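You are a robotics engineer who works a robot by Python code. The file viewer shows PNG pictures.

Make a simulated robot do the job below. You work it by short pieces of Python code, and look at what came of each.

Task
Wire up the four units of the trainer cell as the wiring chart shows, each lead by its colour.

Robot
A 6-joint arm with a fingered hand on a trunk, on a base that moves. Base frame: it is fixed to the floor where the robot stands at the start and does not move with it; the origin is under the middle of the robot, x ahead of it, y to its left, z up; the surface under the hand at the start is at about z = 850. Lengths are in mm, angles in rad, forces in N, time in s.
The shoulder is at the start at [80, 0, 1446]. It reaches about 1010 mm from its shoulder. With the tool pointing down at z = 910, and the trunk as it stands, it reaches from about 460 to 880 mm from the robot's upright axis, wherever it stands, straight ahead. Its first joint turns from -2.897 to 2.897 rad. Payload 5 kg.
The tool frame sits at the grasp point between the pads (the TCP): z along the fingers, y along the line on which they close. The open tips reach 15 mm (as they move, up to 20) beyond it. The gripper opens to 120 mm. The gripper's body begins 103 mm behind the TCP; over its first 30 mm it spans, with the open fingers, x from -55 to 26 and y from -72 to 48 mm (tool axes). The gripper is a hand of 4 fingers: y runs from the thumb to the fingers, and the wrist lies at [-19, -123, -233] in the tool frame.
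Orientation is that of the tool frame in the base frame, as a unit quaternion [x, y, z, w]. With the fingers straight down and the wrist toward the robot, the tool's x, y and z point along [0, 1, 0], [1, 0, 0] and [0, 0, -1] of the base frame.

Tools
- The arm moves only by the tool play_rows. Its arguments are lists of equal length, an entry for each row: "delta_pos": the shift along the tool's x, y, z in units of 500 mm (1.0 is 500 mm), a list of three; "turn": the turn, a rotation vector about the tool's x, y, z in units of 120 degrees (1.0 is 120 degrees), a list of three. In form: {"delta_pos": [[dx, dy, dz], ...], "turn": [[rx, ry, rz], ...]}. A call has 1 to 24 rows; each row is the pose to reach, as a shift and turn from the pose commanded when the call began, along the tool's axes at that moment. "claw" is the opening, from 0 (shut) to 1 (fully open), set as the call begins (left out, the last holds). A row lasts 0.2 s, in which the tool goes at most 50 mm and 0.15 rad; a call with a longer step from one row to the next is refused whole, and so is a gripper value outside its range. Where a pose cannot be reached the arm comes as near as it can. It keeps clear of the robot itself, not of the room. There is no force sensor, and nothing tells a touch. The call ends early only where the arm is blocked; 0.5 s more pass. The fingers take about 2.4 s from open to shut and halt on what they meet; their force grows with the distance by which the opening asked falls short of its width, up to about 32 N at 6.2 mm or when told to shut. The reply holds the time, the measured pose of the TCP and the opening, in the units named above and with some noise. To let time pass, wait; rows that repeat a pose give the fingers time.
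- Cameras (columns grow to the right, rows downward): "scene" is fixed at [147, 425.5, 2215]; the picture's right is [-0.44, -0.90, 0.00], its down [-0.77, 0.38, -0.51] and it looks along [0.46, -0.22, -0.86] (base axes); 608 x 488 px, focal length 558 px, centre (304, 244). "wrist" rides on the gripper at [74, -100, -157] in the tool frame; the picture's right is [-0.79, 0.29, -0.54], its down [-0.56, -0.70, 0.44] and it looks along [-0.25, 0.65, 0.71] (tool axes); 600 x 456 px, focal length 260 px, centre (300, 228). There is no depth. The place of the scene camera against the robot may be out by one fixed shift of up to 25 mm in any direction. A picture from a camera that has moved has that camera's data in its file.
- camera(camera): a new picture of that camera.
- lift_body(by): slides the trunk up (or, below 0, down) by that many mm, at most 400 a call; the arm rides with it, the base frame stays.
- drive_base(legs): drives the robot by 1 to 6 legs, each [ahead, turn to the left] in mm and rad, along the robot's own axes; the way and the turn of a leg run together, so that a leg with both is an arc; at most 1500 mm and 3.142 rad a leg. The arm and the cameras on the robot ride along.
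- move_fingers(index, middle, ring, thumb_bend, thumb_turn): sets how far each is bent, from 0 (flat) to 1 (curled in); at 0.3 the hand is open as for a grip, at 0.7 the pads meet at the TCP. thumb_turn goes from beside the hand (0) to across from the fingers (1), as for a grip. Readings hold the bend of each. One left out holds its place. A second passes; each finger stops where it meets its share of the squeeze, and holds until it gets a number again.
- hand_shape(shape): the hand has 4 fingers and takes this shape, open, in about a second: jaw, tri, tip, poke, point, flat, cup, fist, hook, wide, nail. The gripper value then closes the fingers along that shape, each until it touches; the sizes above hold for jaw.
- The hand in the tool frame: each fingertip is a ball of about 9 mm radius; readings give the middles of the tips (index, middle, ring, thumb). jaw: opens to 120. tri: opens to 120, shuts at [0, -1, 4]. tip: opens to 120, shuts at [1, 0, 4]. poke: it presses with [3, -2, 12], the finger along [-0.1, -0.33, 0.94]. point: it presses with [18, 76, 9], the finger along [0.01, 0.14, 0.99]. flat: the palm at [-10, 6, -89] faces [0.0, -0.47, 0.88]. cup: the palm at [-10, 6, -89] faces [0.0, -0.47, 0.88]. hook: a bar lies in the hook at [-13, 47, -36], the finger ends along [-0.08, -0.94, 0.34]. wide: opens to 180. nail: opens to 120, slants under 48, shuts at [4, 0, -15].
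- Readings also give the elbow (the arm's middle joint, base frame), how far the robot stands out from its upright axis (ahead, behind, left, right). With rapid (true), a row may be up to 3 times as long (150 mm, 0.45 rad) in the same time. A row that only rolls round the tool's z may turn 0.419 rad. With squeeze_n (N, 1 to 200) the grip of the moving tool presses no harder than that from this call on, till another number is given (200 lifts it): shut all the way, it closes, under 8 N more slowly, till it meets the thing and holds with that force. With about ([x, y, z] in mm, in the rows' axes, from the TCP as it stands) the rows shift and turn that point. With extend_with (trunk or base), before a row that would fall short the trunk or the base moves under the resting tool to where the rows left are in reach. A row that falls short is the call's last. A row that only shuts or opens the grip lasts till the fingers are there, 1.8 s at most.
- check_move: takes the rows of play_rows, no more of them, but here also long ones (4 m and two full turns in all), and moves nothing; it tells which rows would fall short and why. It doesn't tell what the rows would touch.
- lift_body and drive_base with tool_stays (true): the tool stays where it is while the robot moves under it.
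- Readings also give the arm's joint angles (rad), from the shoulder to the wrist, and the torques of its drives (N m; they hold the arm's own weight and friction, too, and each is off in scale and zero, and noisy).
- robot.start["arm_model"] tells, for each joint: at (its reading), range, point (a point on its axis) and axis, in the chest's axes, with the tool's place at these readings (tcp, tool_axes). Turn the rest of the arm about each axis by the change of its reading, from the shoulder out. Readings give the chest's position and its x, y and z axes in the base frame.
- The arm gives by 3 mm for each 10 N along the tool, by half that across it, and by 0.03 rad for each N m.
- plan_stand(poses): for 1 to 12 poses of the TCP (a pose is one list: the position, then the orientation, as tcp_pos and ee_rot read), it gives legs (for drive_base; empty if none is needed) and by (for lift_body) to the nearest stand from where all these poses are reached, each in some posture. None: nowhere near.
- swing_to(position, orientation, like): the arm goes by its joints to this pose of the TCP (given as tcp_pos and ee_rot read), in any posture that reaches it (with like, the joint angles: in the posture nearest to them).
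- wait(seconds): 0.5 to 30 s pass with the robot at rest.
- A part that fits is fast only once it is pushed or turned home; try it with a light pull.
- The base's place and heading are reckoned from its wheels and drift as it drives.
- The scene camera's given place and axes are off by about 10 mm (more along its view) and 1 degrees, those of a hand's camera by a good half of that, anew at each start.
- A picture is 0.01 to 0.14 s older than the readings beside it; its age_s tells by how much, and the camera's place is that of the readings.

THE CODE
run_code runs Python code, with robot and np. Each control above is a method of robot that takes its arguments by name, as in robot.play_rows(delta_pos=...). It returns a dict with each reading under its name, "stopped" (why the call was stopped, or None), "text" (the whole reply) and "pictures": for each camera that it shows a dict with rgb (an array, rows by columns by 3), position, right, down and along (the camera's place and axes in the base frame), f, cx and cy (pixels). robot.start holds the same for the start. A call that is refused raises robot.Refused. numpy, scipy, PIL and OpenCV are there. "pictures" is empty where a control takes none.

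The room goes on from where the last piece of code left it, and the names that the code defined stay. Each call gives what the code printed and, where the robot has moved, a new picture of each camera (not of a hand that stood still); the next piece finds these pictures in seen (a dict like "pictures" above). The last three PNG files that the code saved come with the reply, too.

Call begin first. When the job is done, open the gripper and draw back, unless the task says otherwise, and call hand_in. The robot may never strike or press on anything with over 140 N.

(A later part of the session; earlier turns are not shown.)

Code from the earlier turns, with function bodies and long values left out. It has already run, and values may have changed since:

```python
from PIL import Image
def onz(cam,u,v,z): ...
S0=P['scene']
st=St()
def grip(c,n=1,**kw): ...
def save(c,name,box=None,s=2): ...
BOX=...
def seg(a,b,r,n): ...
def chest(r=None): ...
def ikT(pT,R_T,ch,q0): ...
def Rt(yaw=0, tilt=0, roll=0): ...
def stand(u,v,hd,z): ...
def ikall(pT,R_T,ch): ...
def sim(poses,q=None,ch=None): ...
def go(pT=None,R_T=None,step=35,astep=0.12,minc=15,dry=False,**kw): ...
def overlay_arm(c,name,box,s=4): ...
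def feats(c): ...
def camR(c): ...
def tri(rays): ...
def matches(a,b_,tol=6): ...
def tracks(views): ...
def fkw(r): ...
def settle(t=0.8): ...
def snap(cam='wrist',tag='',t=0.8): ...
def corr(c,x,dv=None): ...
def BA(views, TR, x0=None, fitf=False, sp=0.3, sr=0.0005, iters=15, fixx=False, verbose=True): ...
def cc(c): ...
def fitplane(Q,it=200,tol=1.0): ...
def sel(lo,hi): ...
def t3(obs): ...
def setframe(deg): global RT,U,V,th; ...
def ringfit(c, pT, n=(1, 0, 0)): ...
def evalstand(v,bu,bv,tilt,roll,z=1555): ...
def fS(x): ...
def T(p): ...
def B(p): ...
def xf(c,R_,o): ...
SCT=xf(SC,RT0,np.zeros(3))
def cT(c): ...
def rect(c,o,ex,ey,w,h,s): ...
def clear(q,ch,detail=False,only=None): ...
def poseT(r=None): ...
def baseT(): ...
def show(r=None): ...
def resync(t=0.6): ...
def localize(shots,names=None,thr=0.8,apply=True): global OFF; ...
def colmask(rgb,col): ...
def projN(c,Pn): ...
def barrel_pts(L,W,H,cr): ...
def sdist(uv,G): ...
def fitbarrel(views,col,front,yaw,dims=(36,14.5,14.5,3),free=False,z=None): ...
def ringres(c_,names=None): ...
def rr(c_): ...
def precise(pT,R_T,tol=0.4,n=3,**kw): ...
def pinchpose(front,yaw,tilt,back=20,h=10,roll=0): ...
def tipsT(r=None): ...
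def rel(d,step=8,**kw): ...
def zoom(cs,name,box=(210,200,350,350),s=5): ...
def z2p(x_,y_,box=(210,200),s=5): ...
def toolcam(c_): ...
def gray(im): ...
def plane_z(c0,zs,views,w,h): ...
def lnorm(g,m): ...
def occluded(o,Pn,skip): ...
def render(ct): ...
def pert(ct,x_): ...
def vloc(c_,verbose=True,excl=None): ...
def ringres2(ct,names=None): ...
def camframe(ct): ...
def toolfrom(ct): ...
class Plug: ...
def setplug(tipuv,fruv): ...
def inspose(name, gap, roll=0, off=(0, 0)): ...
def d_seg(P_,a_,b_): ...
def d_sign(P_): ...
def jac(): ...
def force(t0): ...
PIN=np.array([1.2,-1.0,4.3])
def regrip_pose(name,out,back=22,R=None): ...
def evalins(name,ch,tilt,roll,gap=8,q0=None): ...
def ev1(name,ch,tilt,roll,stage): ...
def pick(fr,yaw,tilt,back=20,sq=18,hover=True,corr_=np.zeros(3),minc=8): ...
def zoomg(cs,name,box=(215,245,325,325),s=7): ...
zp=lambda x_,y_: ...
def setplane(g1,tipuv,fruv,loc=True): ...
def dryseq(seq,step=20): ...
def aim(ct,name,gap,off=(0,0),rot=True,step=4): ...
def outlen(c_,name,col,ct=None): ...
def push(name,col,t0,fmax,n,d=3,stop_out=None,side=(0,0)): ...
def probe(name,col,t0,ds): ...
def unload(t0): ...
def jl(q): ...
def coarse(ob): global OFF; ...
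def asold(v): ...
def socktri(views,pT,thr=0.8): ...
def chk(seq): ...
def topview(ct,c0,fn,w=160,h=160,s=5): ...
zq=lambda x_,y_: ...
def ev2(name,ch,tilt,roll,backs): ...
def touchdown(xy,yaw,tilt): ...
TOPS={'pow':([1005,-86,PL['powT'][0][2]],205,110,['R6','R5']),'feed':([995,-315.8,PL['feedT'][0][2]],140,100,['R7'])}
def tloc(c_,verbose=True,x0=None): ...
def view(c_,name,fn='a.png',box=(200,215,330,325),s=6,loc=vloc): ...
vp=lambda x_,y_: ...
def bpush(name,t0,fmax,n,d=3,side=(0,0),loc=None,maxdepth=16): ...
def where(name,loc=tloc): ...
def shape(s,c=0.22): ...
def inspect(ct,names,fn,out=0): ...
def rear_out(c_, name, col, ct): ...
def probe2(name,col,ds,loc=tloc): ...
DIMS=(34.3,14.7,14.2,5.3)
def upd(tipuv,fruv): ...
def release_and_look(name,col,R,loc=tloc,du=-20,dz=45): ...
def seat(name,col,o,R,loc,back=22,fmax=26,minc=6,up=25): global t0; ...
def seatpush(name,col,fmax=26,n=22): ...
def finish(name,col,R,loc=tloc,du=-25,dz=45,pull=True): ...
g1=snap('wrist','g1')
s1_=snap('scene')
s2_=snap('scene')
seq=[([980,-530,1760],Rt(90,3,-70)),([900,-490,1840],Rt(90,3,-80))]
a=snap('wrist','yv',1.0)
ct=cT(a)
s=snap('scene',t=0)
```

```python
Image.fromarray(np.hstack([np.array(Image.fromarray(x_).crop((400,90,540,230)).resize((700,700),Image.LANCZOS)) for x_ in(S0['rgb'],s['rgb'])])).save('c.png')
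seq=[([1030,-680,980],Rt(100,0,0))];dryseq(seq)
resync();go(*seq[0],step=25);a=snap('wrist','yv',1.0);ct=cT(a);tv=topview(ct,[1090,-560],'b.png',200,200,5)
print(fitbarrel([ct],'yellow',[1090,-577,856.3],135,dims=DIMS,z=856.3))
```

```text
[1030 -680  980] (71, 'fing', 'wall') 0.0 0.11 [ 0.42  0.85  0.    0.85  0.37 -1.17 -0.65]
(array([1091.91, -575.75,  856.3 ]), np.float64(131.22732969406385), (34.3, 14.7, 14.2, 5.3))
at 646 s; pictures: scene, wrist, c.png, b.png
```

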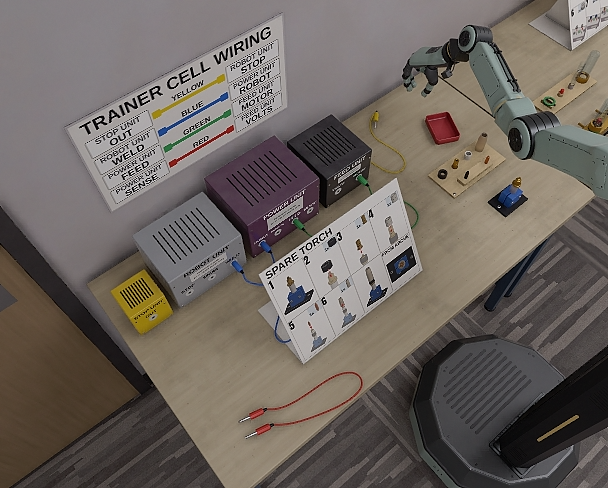

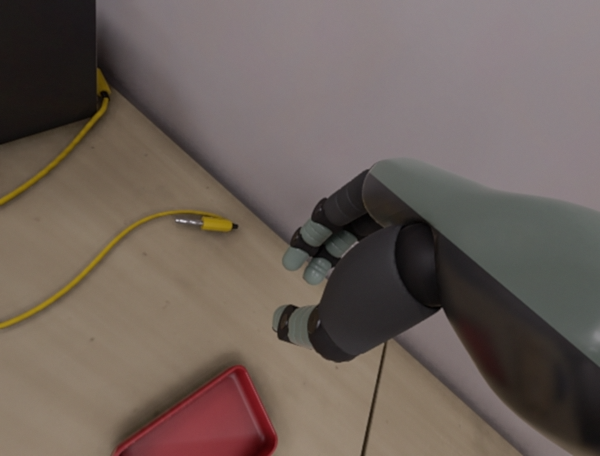

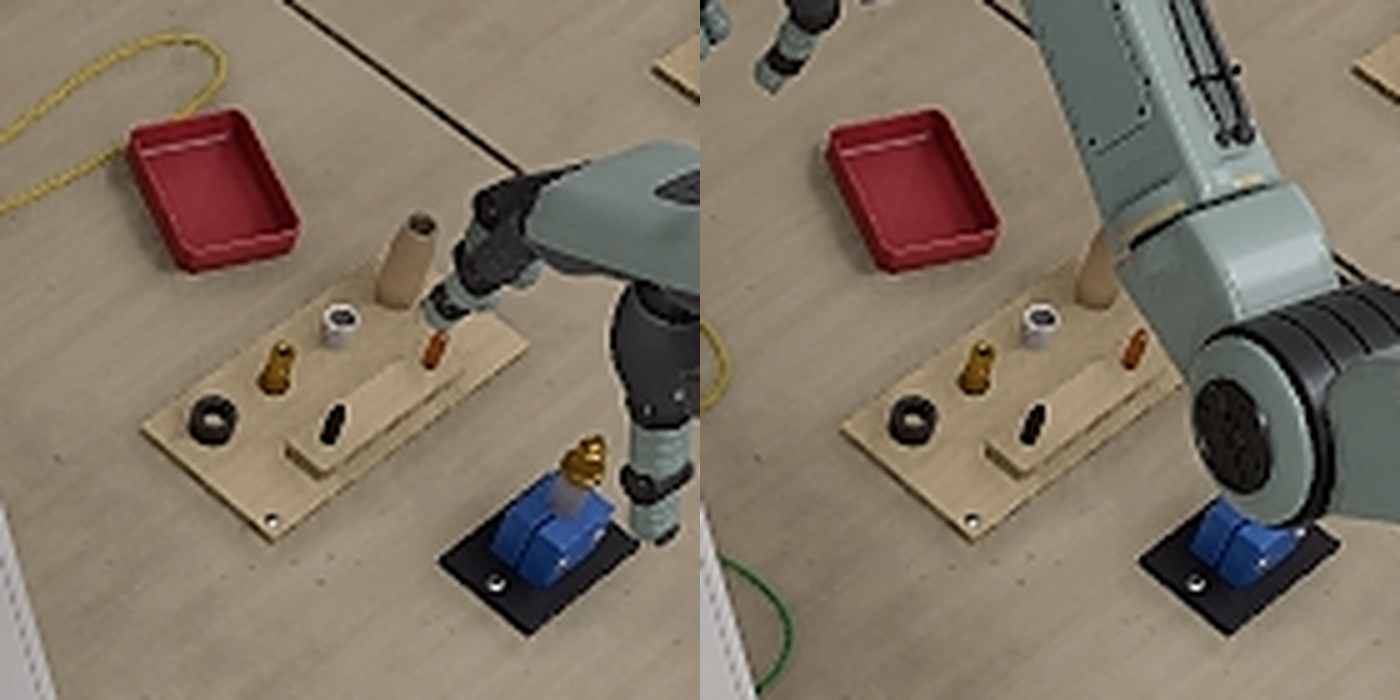

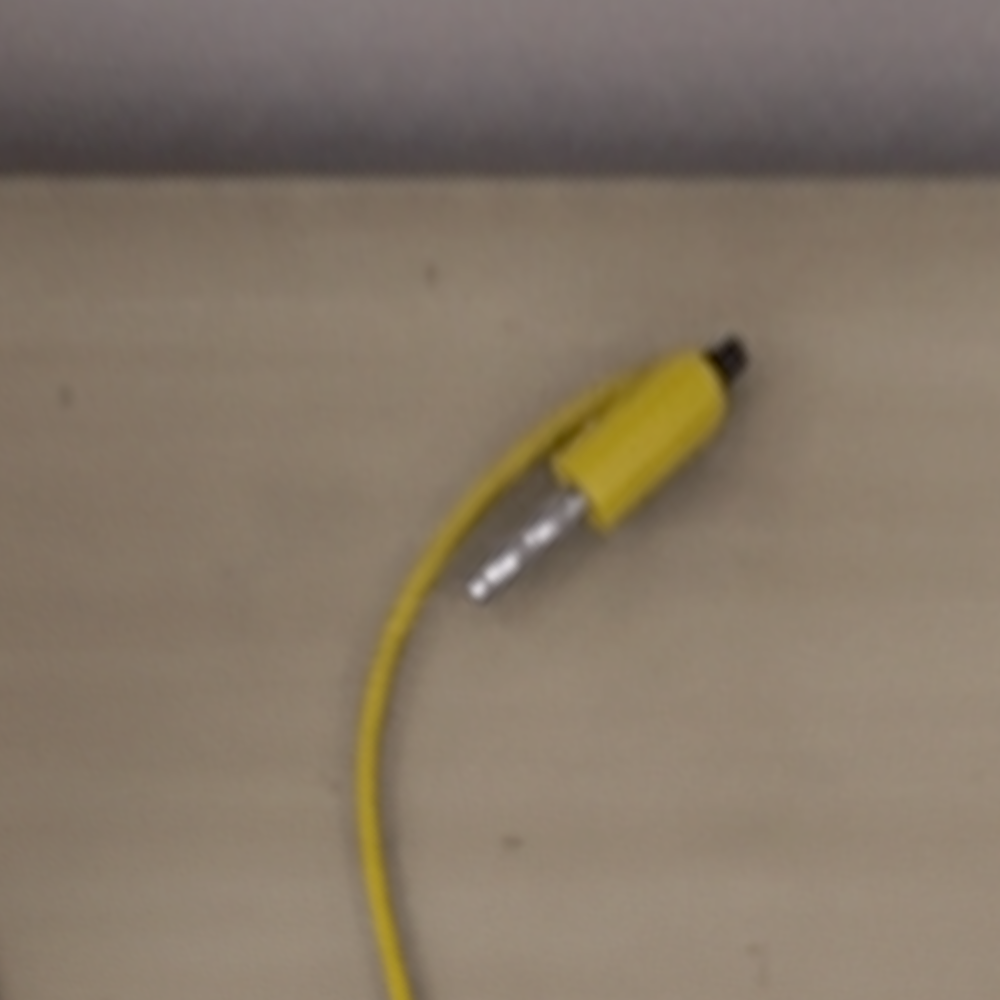

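```python
BOX['wood']=([715,-785,850],[828,-545,862]);BOX['parts']=([735,-770,850],[815,-565,915])
shape('tip',0.0);resync()
R_=Rt(90,0,0);pg=np.array([925,-500,861.5])-R_@PIN
seq=[(pg+[0,0,80],R_),(pg,R_),(pg+[-100,3,0],R_),(pg+[-190,8,0],R_)];dryseq(seq);chk(seq)
go(*seq[0],step=30);precise(pg+[0,0,12],R_,step=12,tol=1,n=1);t0=np.array(st.r['joint torques']);rel([0,0,-8],step=4)
for k in range(5):
    rel([0,0,-1.5]);settle(0.5);d=poseT()[0]-pg;F=force(t0);print(d,F)
    if F[2]<-2.5 or d[2]<-1: break
rel([-70,2,0],step=6);a=snap('wrist','d',0.5);print(poseT()[0]-pg,force(t0))
```

```text
[ 926. -501.  946.] (82, 'fing', 'feed') 0.0 0.1 [ 0.15  0.37  0.    1.6   0.09 -1.33 -0.14]
[ 926. -501.  866.] (22, 'fing', 'table') 0.0 0.06 [ 0.15  0.34  0.    1.42  0.1  -1.12 -0.16]
[ 826. -498.  866.] (22, 'fing', 'table') 0.0 0.06 [ 0.18  0.09  0.    1.75  0.11 -1.21 -0.18]
[ 736. -493.  866.] (22, 'fing', 'table') 0.0 0.05 [ 0.21 -0.13  0.    1.99  0.13 -1.23 -0.21]
every row is in reach
fingertips at the last pose, as now bent (base frame): [[810.0, -326.0, 862.0], [806.0, -342.0, 935.0], [808.0, -363.0, 943.0], [799.0, -333.0, 864.0]]
[ 1.21 -1.3   1.98] [-0.83  0.16  1.12]
[ 1.14 -1.18  1.08] [-0.28  0.17  1.25]
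[ 0.62 -0.25 -0.52] [ 0.09 -0.02  0.62]
[ 1.76 -1.62 -1.92] [ 0.49 -0.25 -0.27]
[-68.45   0.58  -0.42] [-8.25 -0.17  1.73]
at 666 s; pictures: scene, wrist
```

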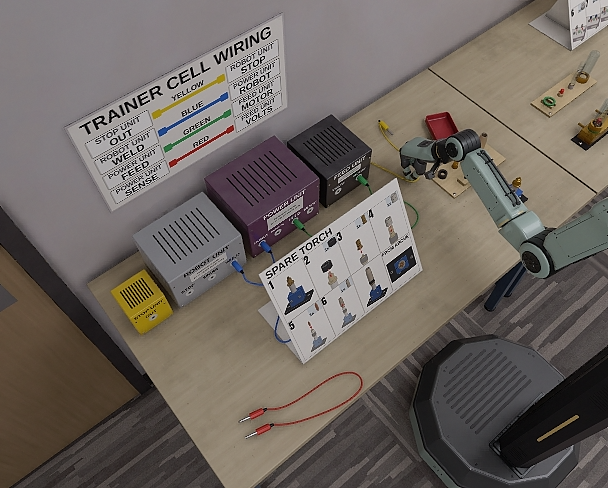

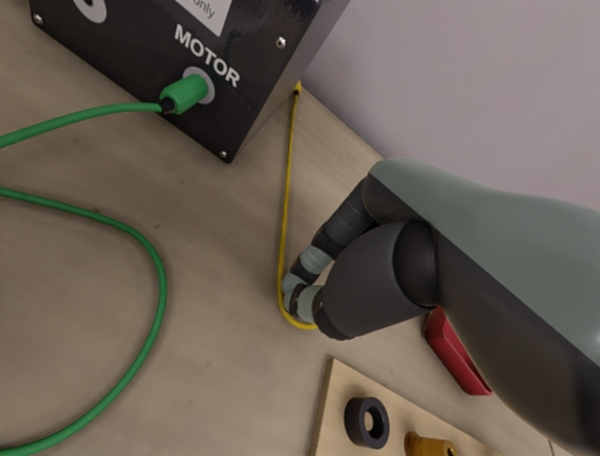

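```python
rel([-50,2,0],step=5);a=snap('wrist','d',0.5);print(poseT()[0]-pg)
rel([-60,3,0],step=5);a2=snap('wrist','d',0.5);print(poseT()[0]-pg)
Image.fromarray(np.hstack([a['rgb'],a2['rgb']])).save('a.png');s=snap('scene',t=0);save(s,'b.png',(320,80,520,240),5)
```

```text
[-119.42    2.33   -1.02]
[-179.38    7.44   -0.52]
at 672 s; pictures: scene, wrist, a.png, b.png
```

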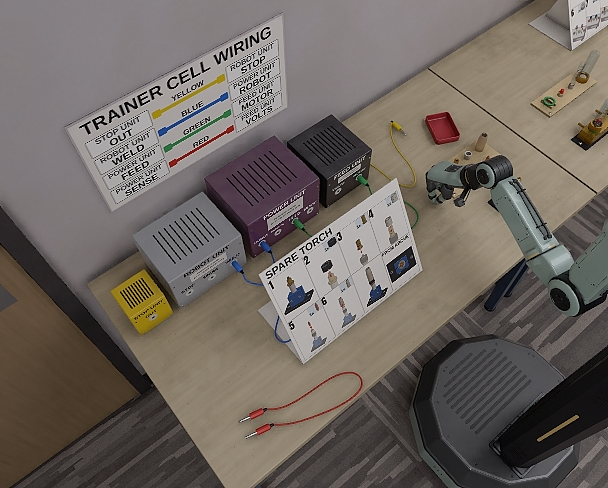

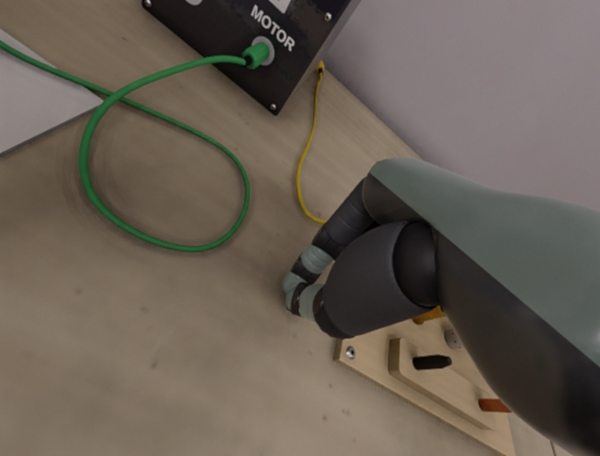

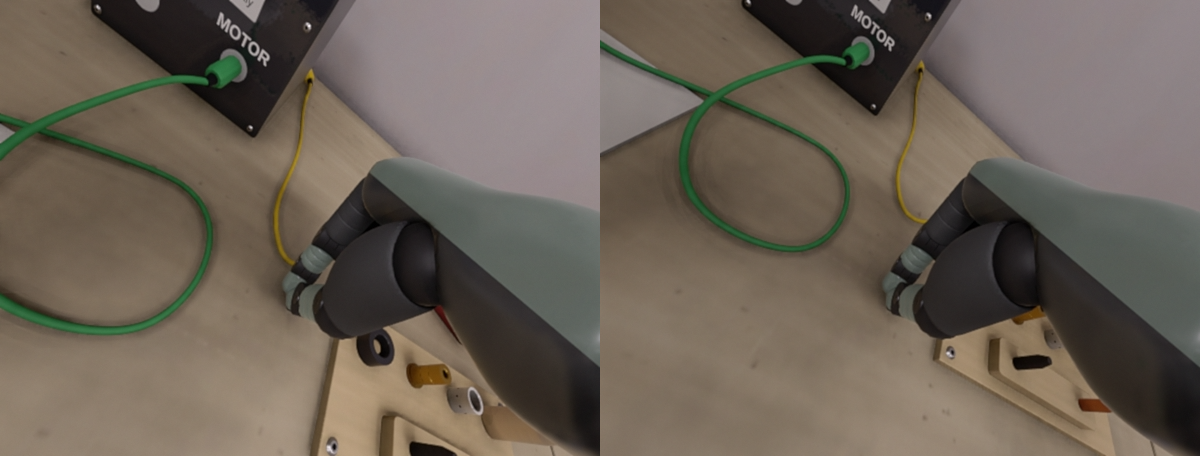

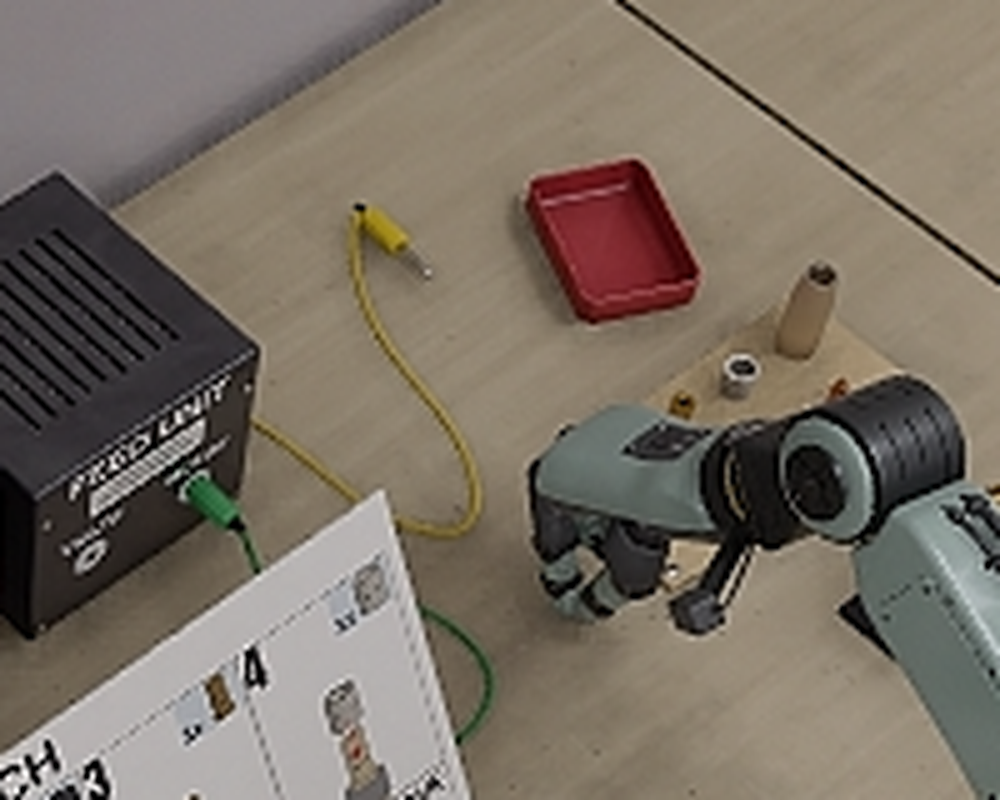

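```python
rel([0,0,60],step=15);grip(0.22);resync()
go([900,-560,1000],Rt(90,0,0));go([1000,-680,980],Rt(100,0,0),step=25);a=snap('wrist','yv',1.0);ct=cT(a);tv=topview(ct,[1030,-540],'b.png',300,260,4)
p1=onz(SCT,320+402/5,80+247/5,856.3);p2=onz(SCT,320+368/5,80+212/5,856.3);print(p1,p2)
fr,yaw,_=fitbarrel([ct],'yellow',p1,np.degrees(np.arctan2(*(p1-p2)[[1,0]])),dims=DIMS,z=856.3);print(fr,yaw)
```

```text
[1013.25 -610.79  856.3 ] [1048.8  -614.99  856.3 ]
[1015.45 -612.32  856.3 ] 178.55881424153168
at 680 s; pictures: scene, wrist, b.png
```

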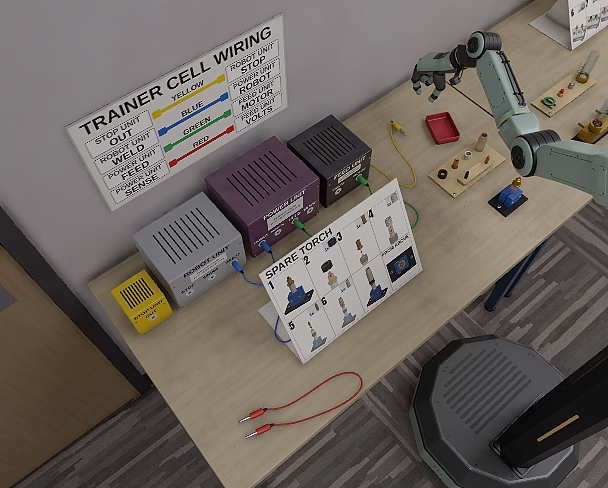

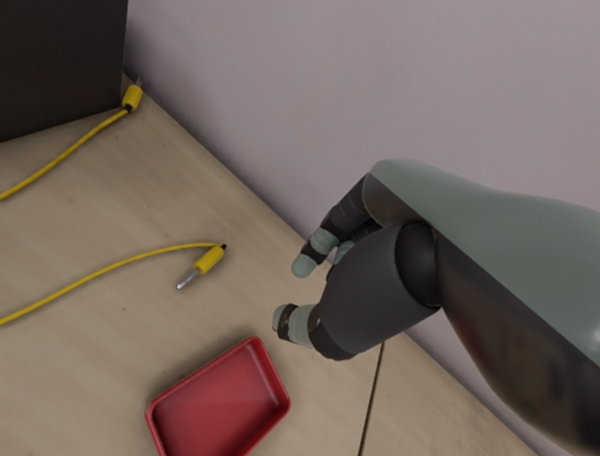

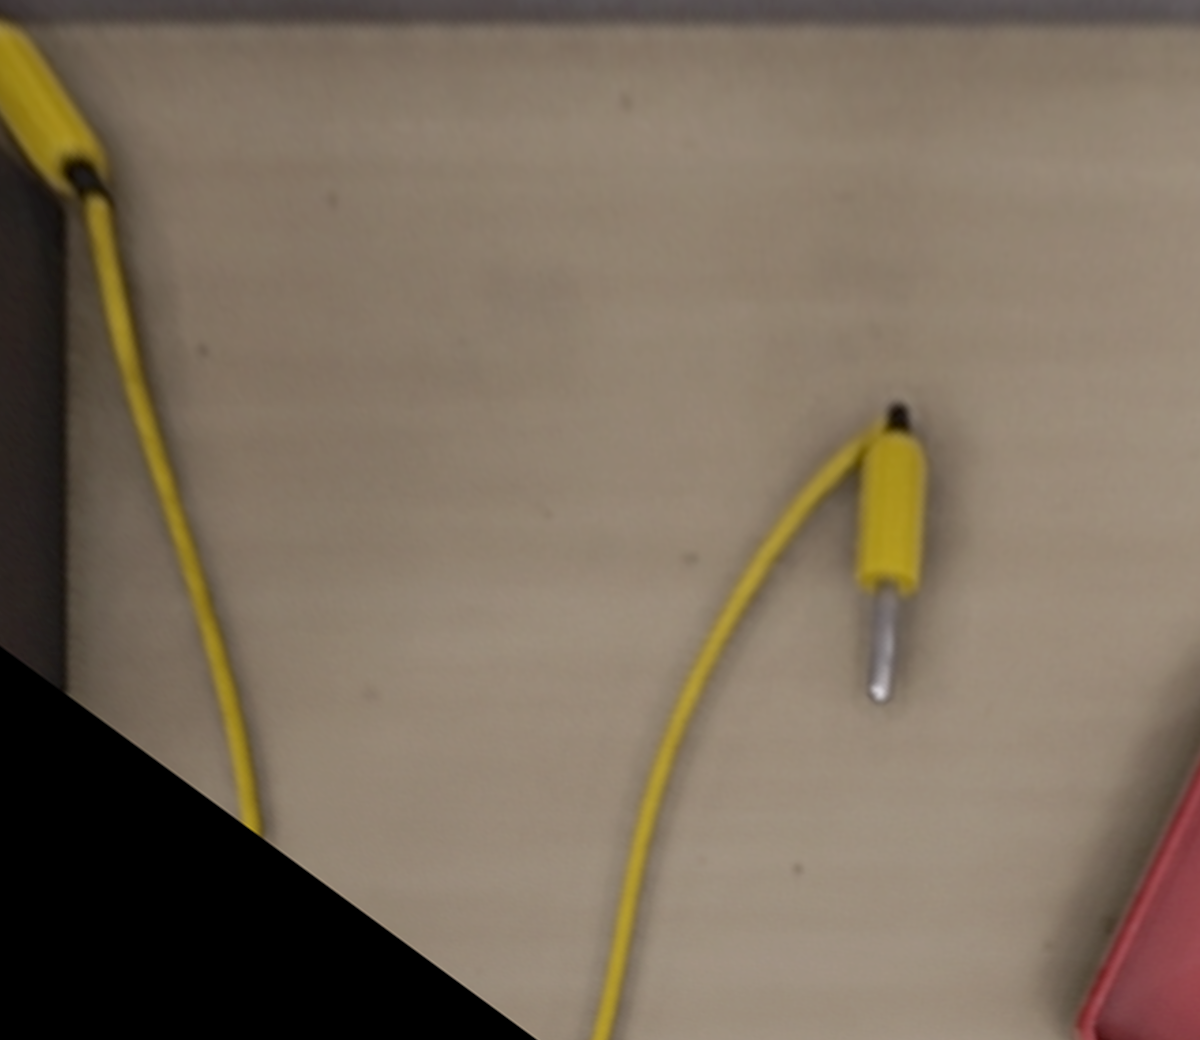

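```python
pc=fr+np.array([10,-0.3,0]);Rg=Rt(-1.5,20,0);pg=np.r_[pc[:2],861.5]-Rg@PIN
R2=Rt(88,20,0);R3=Rt(176,20,0);p3=np.array([850,-495,861.5])-R3@PIN
seq=[([990,-630,980],Rt(50,15,0)),(pg+[0,0,50],Rg),(pg,Rg),(pg+[0,0,50],Rg),([930,-540,930],R2),(p3+[0,0,60],R3),(p3,R3)]
resync();dryseq(seq);chk(seq)
```

```text
[ 990 -630  980] (106, 'thumb2', 'tray') 0.0 0.11 [ 0.3   0.53  0.    1.4  -0.05 -1.25  0.49]
[1023. -614.  915.] (43, 'fing', 'tray') 0.0 0.13 [ 0.07  0.7   0.    0.89 -0.66 -1.28  1.74]
[1023. -614.  865.] (4, 'fing', 'tray') 0.0 0.09 [ 0.07  0.74  0.    0.66 -0.71 -1.14  1.87]
[1023. -614.  915.] (14, 'fing', 'tray') 0.0 0.09 [ 0.07  0.7   0.    0.89 -0.66 -1.28  1.74]
[ 930 -540  930] (45, 'fing', 'tray') 0.0 0.13 [ 0.36  0.42  0.    1.41  0.48 -1.29 -0.2 ]
[ 853. -494.  925.] (52, 'thumb2', 'parts') 0.0 0.1 [ 0.27  0.86  0.    0.6   0.6  -1.88 -1.59]
[ 853. -494.  865.] (24, 'thumb2', 'table') 9.6 0.25 [ 0.27  0.97  0.    0.21  0.57 -1.62 -1.75]
would fall short: row 7 (row 7: the arm is stretched; short by 26.0 mm and 0.0 rad; the last pose is in reach with the trunk moved by -50.0 mm; with extend_with the robot looks for a place from which the rows are in reach)
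fingertips at the last pose, as now bent (base frame): [[917.0, -286.0, 862.0], [953.0, -307.0, 915.0], [977.0, -308.0, 917.0], [925.0, -330.0, 862.0]]
at 681 s; pictures: scene, wrist
```

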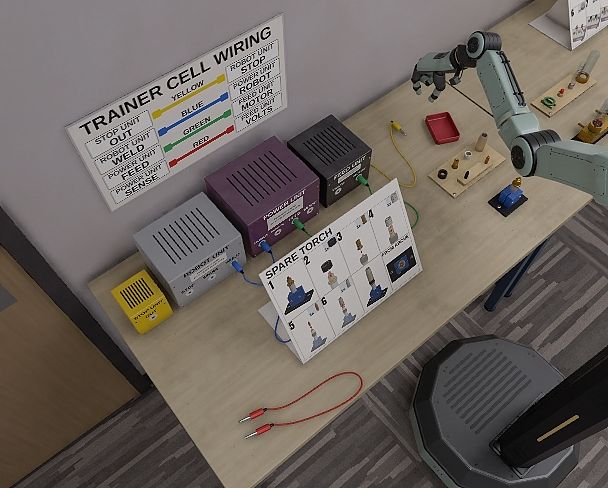

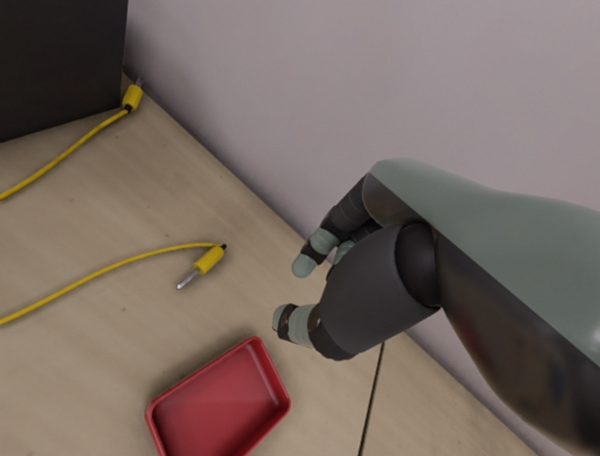

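```python
go([990,-630,1040],Rt(60,10,0));r=robot.lift_body(by=-60);resync()
def pickat(pg,Rg,sq=18,minc=3,fz=-4,dz=-1.5):
    go(pg+[0,0,45],Rg,minc=minc);precise(pg+[0,0,14],Rg,step=12,tol=0.9,n=2,minc=minc)
    rel([0,0,-7],step=4);settle(0.5);t0=np.array(st.r['joint torques']);rel([0,0,-3],step=3)
    for k in range(7):
        rel([0,0,-1.8]);settle(0.5);d=poseT()[0]-pg;F=force(t0)
        if F[2]<fz or d[2]<dz: break
    print('down',d,'F',F)
    g0=snap('wrist','g0',0)
    grip(0.0,3,squeeze_n=sq);g1=snap('wrist','g1');print(st.r['grip_width'],st.r['fingertips'])
    rel([0,0,18],step=4);g2=snap('wrist','g2',1.2);print(st.r['grip_width'],st.r['fingertips'])
    return g0,g1,g2
grip(0.19);Rg=Rt(-1.5,14,0);pg=np.r_[pc[:2],861.5]-Rg@PIN
g0,g1,g2=pickat(pg,Rg,sq=15)
zoomg([g0,g2],'a.png',(235,235,345,335))
```

```text
down [-1.14  0.87  0.09] F [-0.15  0.4  -4.82]
5.8 [[2.7, 11.3, 4.9], [-10.6, -3.4, -69.0], [-32.9, -7.1, -78.1], [0.5, -16.0, 4.1]]
5.2 [[2.2, 13.7, 6.8], [-11.7, -2.6, -70.1], [-32.7, -4.2, -78.0], [0.6, -15.2, 3.6]]
at 702 s; pictures: scene, wrist, a.png
```

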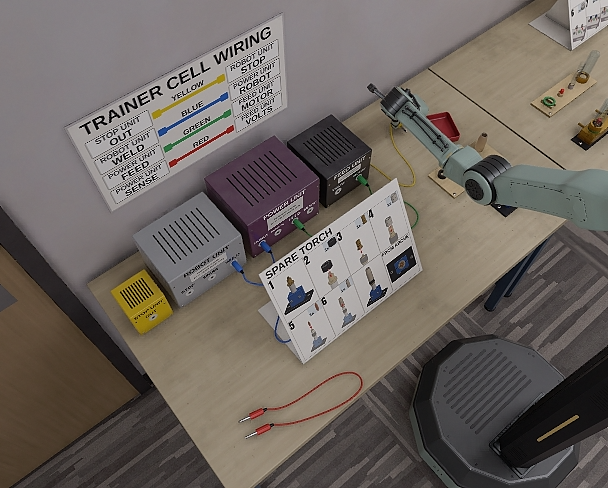

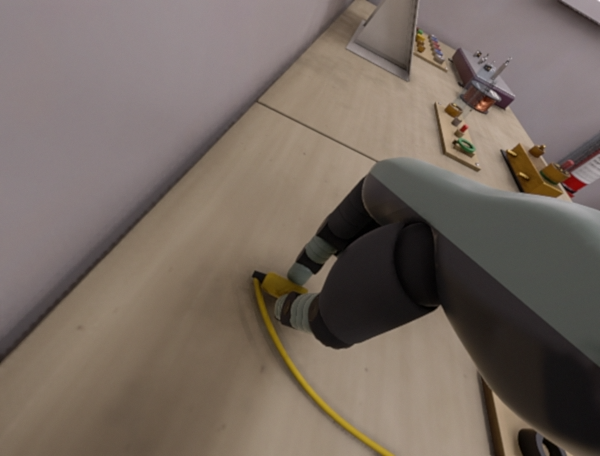

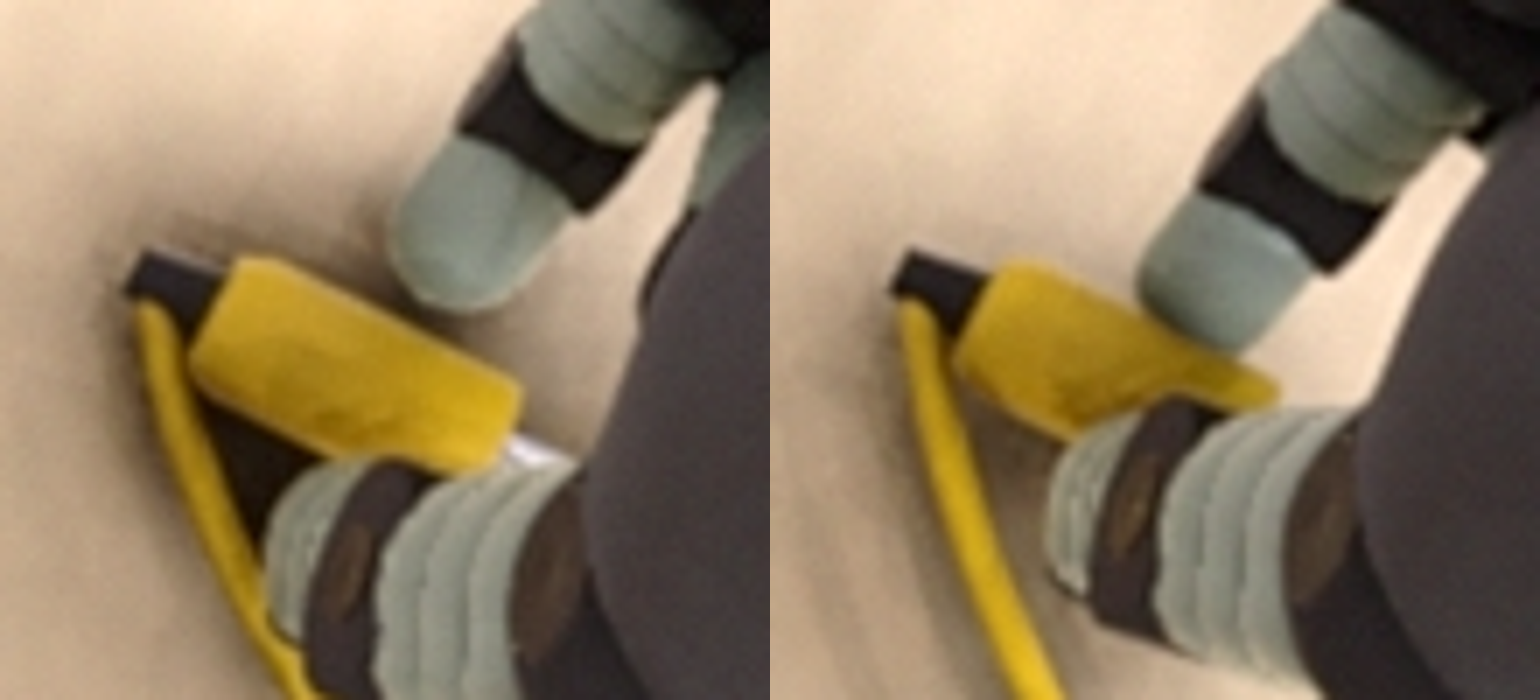

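```python
import inspect as _insp
print(poseT(), baseT())
print(TOPS)
s=robot.camera(camera='scene'); w=robot.camera(camera='wrist')
from PIL import Image
Image.fromarray(s['pictures']['scene']['rgb']).resize((1216,976)).save('a.png')
Image.fromarray(w['pictures']['wrist']['rgb']).resize((1200,912)).save('b.png')
```

```text
(array([1021.49, -613.99,  879.68]), array([[ 0.97, -0.02,  0.25],
       [-0.02, -1.  , -0.  ],
       [ 0.25, -0.  , -0.97]])) (array([ 218.17, -445.46]), np.float64(0.13375434711910603))
{'pow': ([1005, -86, np.float64(1016.75)], 205, 110, ['R6', 'R5']), 'feed': ([995, -315.8, np.float64(987.0)], 140, 100, ['R7'])}
at 702 s; pictures: a.png, b.png
```

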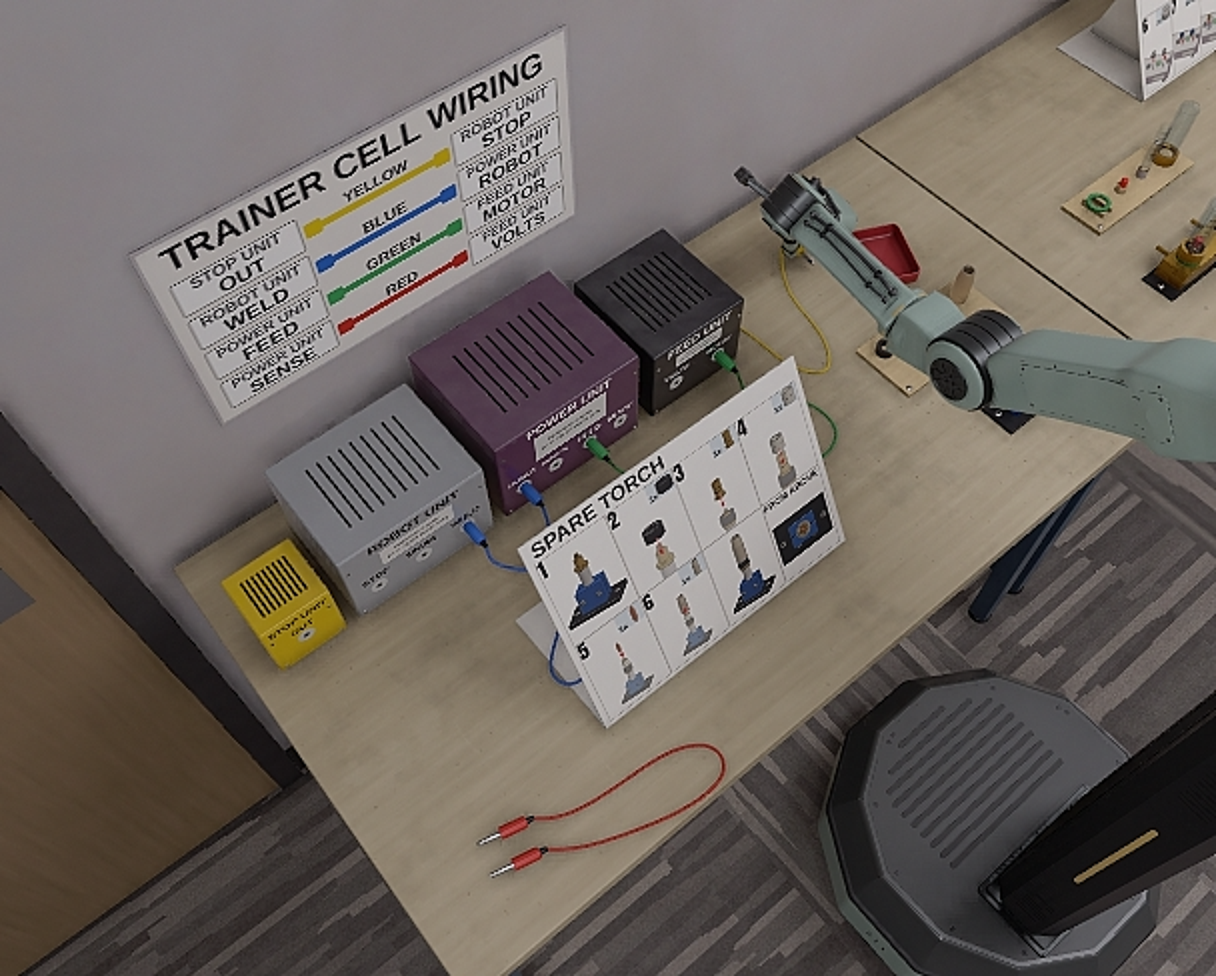

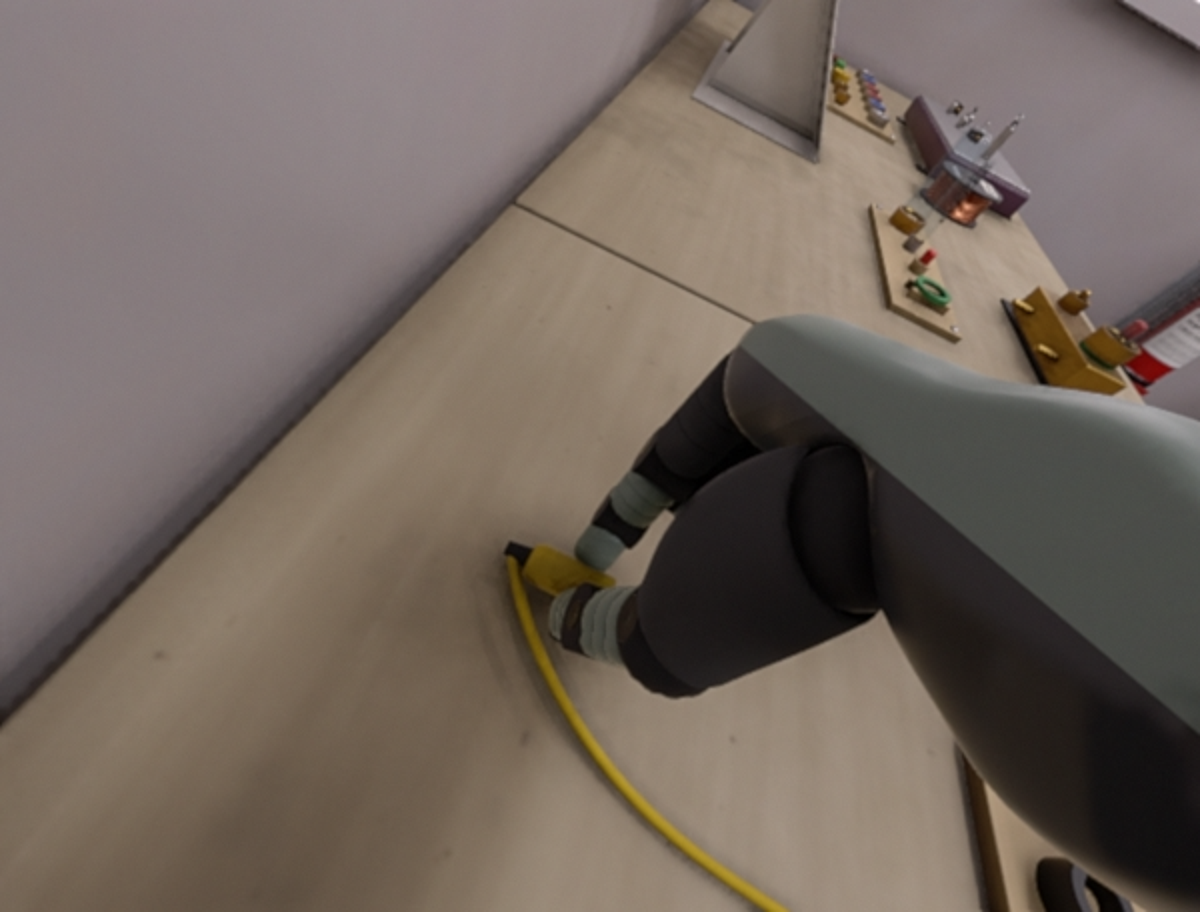

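```python
resync()
R=Rt(-1.5,14,0)
seq=[([1021,-610,902],R),([930,-530,902],R),([820,-500,902],R)]
dryseq(seq)
for p_,R_ in seq[:2]: go(p_,R_,step=12,minc=8)
w=snap('wrist','y');print(st.r['grip_width'],st.r['fingertips'])
```

```text
[1021 -610  902] (22, 'fing', 'tray') 0.0 0.04 [ 0.06  0.77  0.    0.92 -0.64 -1.45  1.62]
[ 930 -530  902] (37, 'fing', 'tray') 0.0 0.09 [-0.07  0.5   0.    1.41 -0.67 -1.7   1.59]
[ 820 -500  902] (19, 'fing', 'parts') 0.0 0.07 [-0.15  0.25  0.    1.8  -0.71 -1.86  1.56]
6.1 [[1.5, 12.8, 5.3], [-11.7, -2.6, -70.1], [-32.7, -4.2, -78.0], [-0.3, -16.3, 4.3]]
at 707 s; pictures: scene, wrist
```

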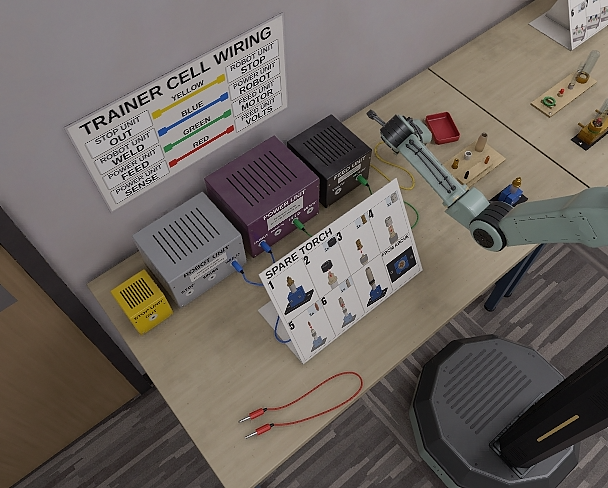

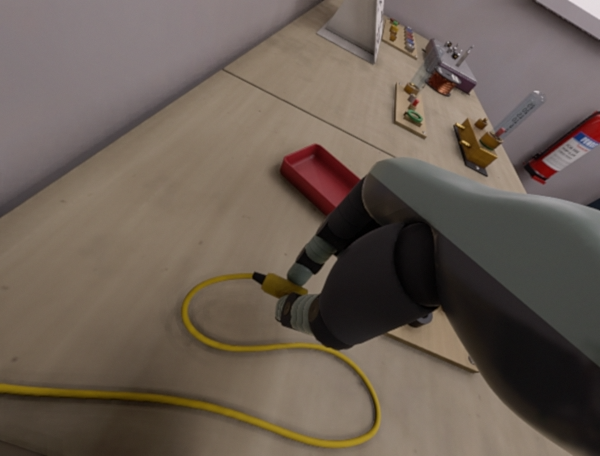

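```python
go([850,-492,905],R,step=12,minc=8)
go([800,-490,905],R,step=12,minc=8)
print(st.r['grip_width'])
r=robot.drive_base(legs=[[-100,0]]);print(r['text']);resync()
w=snap('wrist','y');print(poseT()[0],baseT(),st.r['grip_width'],st.r['fingertips'])
```

```text
6.1
clock: 712.1
tcp_pos: [772.2, -334.3, 906.8]
ee_rot: [0.988, 0.092, 0.121, -0.009]
grip_width: 6.1
shape: tip
bend: [0.66, 1.0, 1.0, 0.68, 1.0]
fingertips: [[1.7, 11.8, 5.2], [-11.7, -2.6, -70.1], [-32.7, -4.2, -78.0], [-0.3, -16.3, 4.3]]
joint angles: [-0.185, 0.213, 0.0, 1.861, -0.731, -1.897, 1.562]
joint torques: [-0.43, 17.53, 0.01, 8.55, -1.14, 0.95, 0.17]
elbow: [381.9, -350.1, 998.1]
trunk travel left (down, up): [-666.0, 174.0]
robot x, y, heading: [192.5, -412.4, 0.218]
stands out: [634.0, 296.0, 338.0, 338.0]
chest position: [192.9, -415.4, 1387.8]
chest axes: [[0.9769, 0.2135, -0.0009], [-0.2135, 0.9769, 0.0], [0.0008, 0.0002, 1.0]]
[ 699.81 -489.33  906.78] (array([ 117.17, -443.81]), np.float64(0.3629374651714355)) 6.1 [[1.7, 11.8, 5.2], [-11.7, -2.6, -70.1], [-32.7, -4.2, -78.0], [-0.3, -16.3, 4.3]]
at 714 s; pictures: scene, wrist
```

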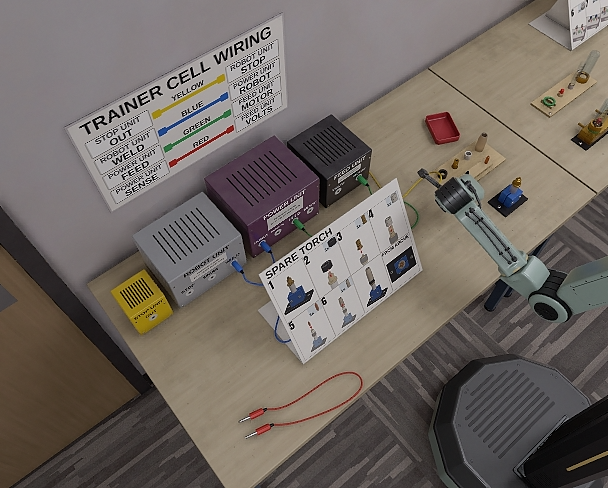

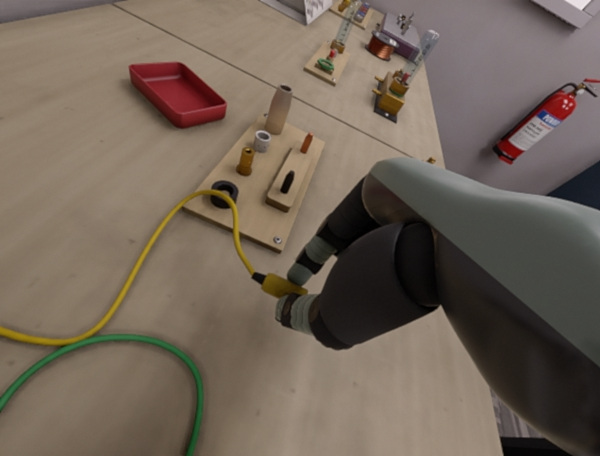

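```python
s=snap('scene','y',0)
def zc(c_,box,s_,fn):
    Image.fromarray(c_['rgb'][box[1]:box[3],box[0]:box[2]]).resize(((box[2]-box[0])*s_,(box[3]-box[1])*s_),Image.BICUBIC).save(fn)
zc(w,(140,130,340,320),5,'a.png');zc(s,(350,110,520,240),7,'b.png')
ct=cT(w)
print('ring',onz(ct,224,194,868))
for px in [(250,272),(238,235),(232,200),(205,191),(180,207),(150,250),(110,315),(60,342)]: print(px,onz(ct,*px,852),onz(ct,*px,880))
```

```text
ring [ 799.56 -574.46  868.  ]
(250, 272) [ 741.36 -512.67  852.  ] [ 741.07 -497.54  880.  ]
(238, 235) [ 768.32 -545.73  852.  ] [ 764.67 -526.46  880.  ]
(232, 200) [ 793.15 -585.38  852.  ] [ 786.39 -561.15  880.  ]
(205, 191) [ 822.84 -580.99  852.  ] [ 812.37 -557.31  880.  ]
(180, 207) [ 832.26 -548.19  852.  ] [ 820.61 -528.61  880.  ]
(150, 250) [ 827.75 -493.94  852.  ] [ 816.66 -481.15  880.  ]
(110, 315) [ 819.84 -436.31  852.  ] [ 809.74 -430.73  880.  ]
(60, 342) [ 834.5  -411.15  852.  ] [ 822.57 -408.71  880.  ]
at 714 s; pictures: a.png, b.png
```

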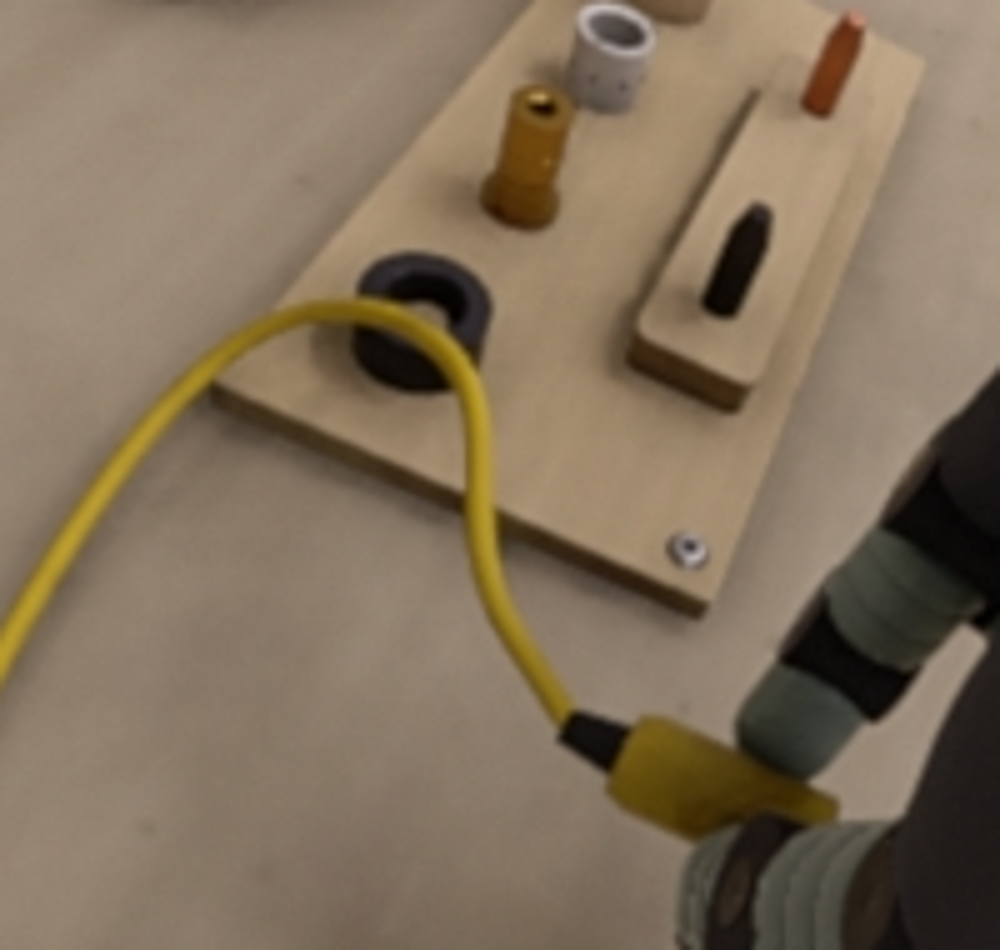

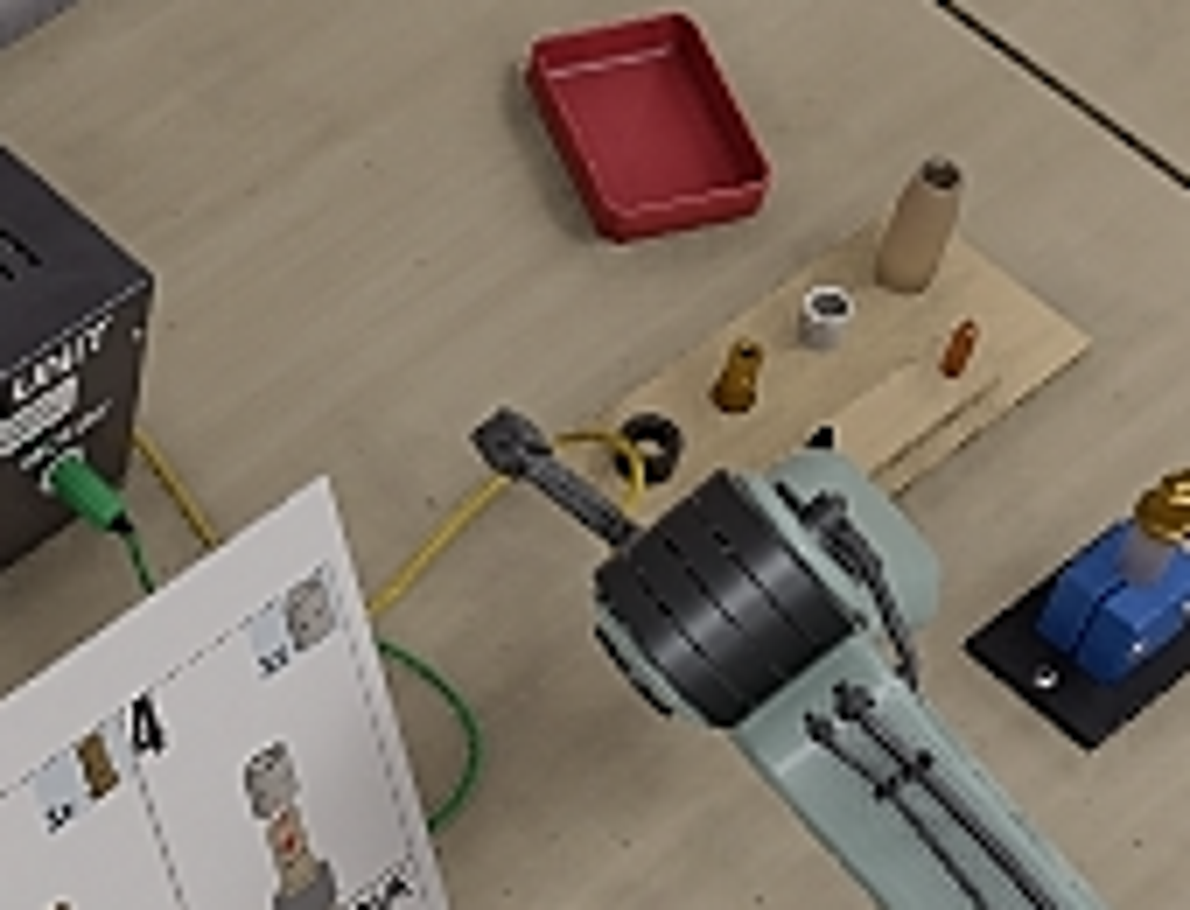

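```python
go([690,-465,930],R,step=8,minc=8)
w=snap('wrist','y',0.5);zc(w,(0,100,400,400),3,'a.png')
r=robot.drive_base(legs=[[-90,0]]);resync()
w=snap('wrist','y');print(poseT()[0],baseT(),st.r['grip_width'],st.r['fingertips'])
```

```text
[ 600.52 -464.41  930.18] (array([  24.59, -450.51]), np.float64(0.07645856760602365)) 6.1 [[1.7, 11.8, 5.2], [-11.7, -2.6, -70.1], [-32.7, -4.2, -78.0], [-0.3, -16.3, 4.3]]
at 718 s; pictures: scene, wrist, a.png
```

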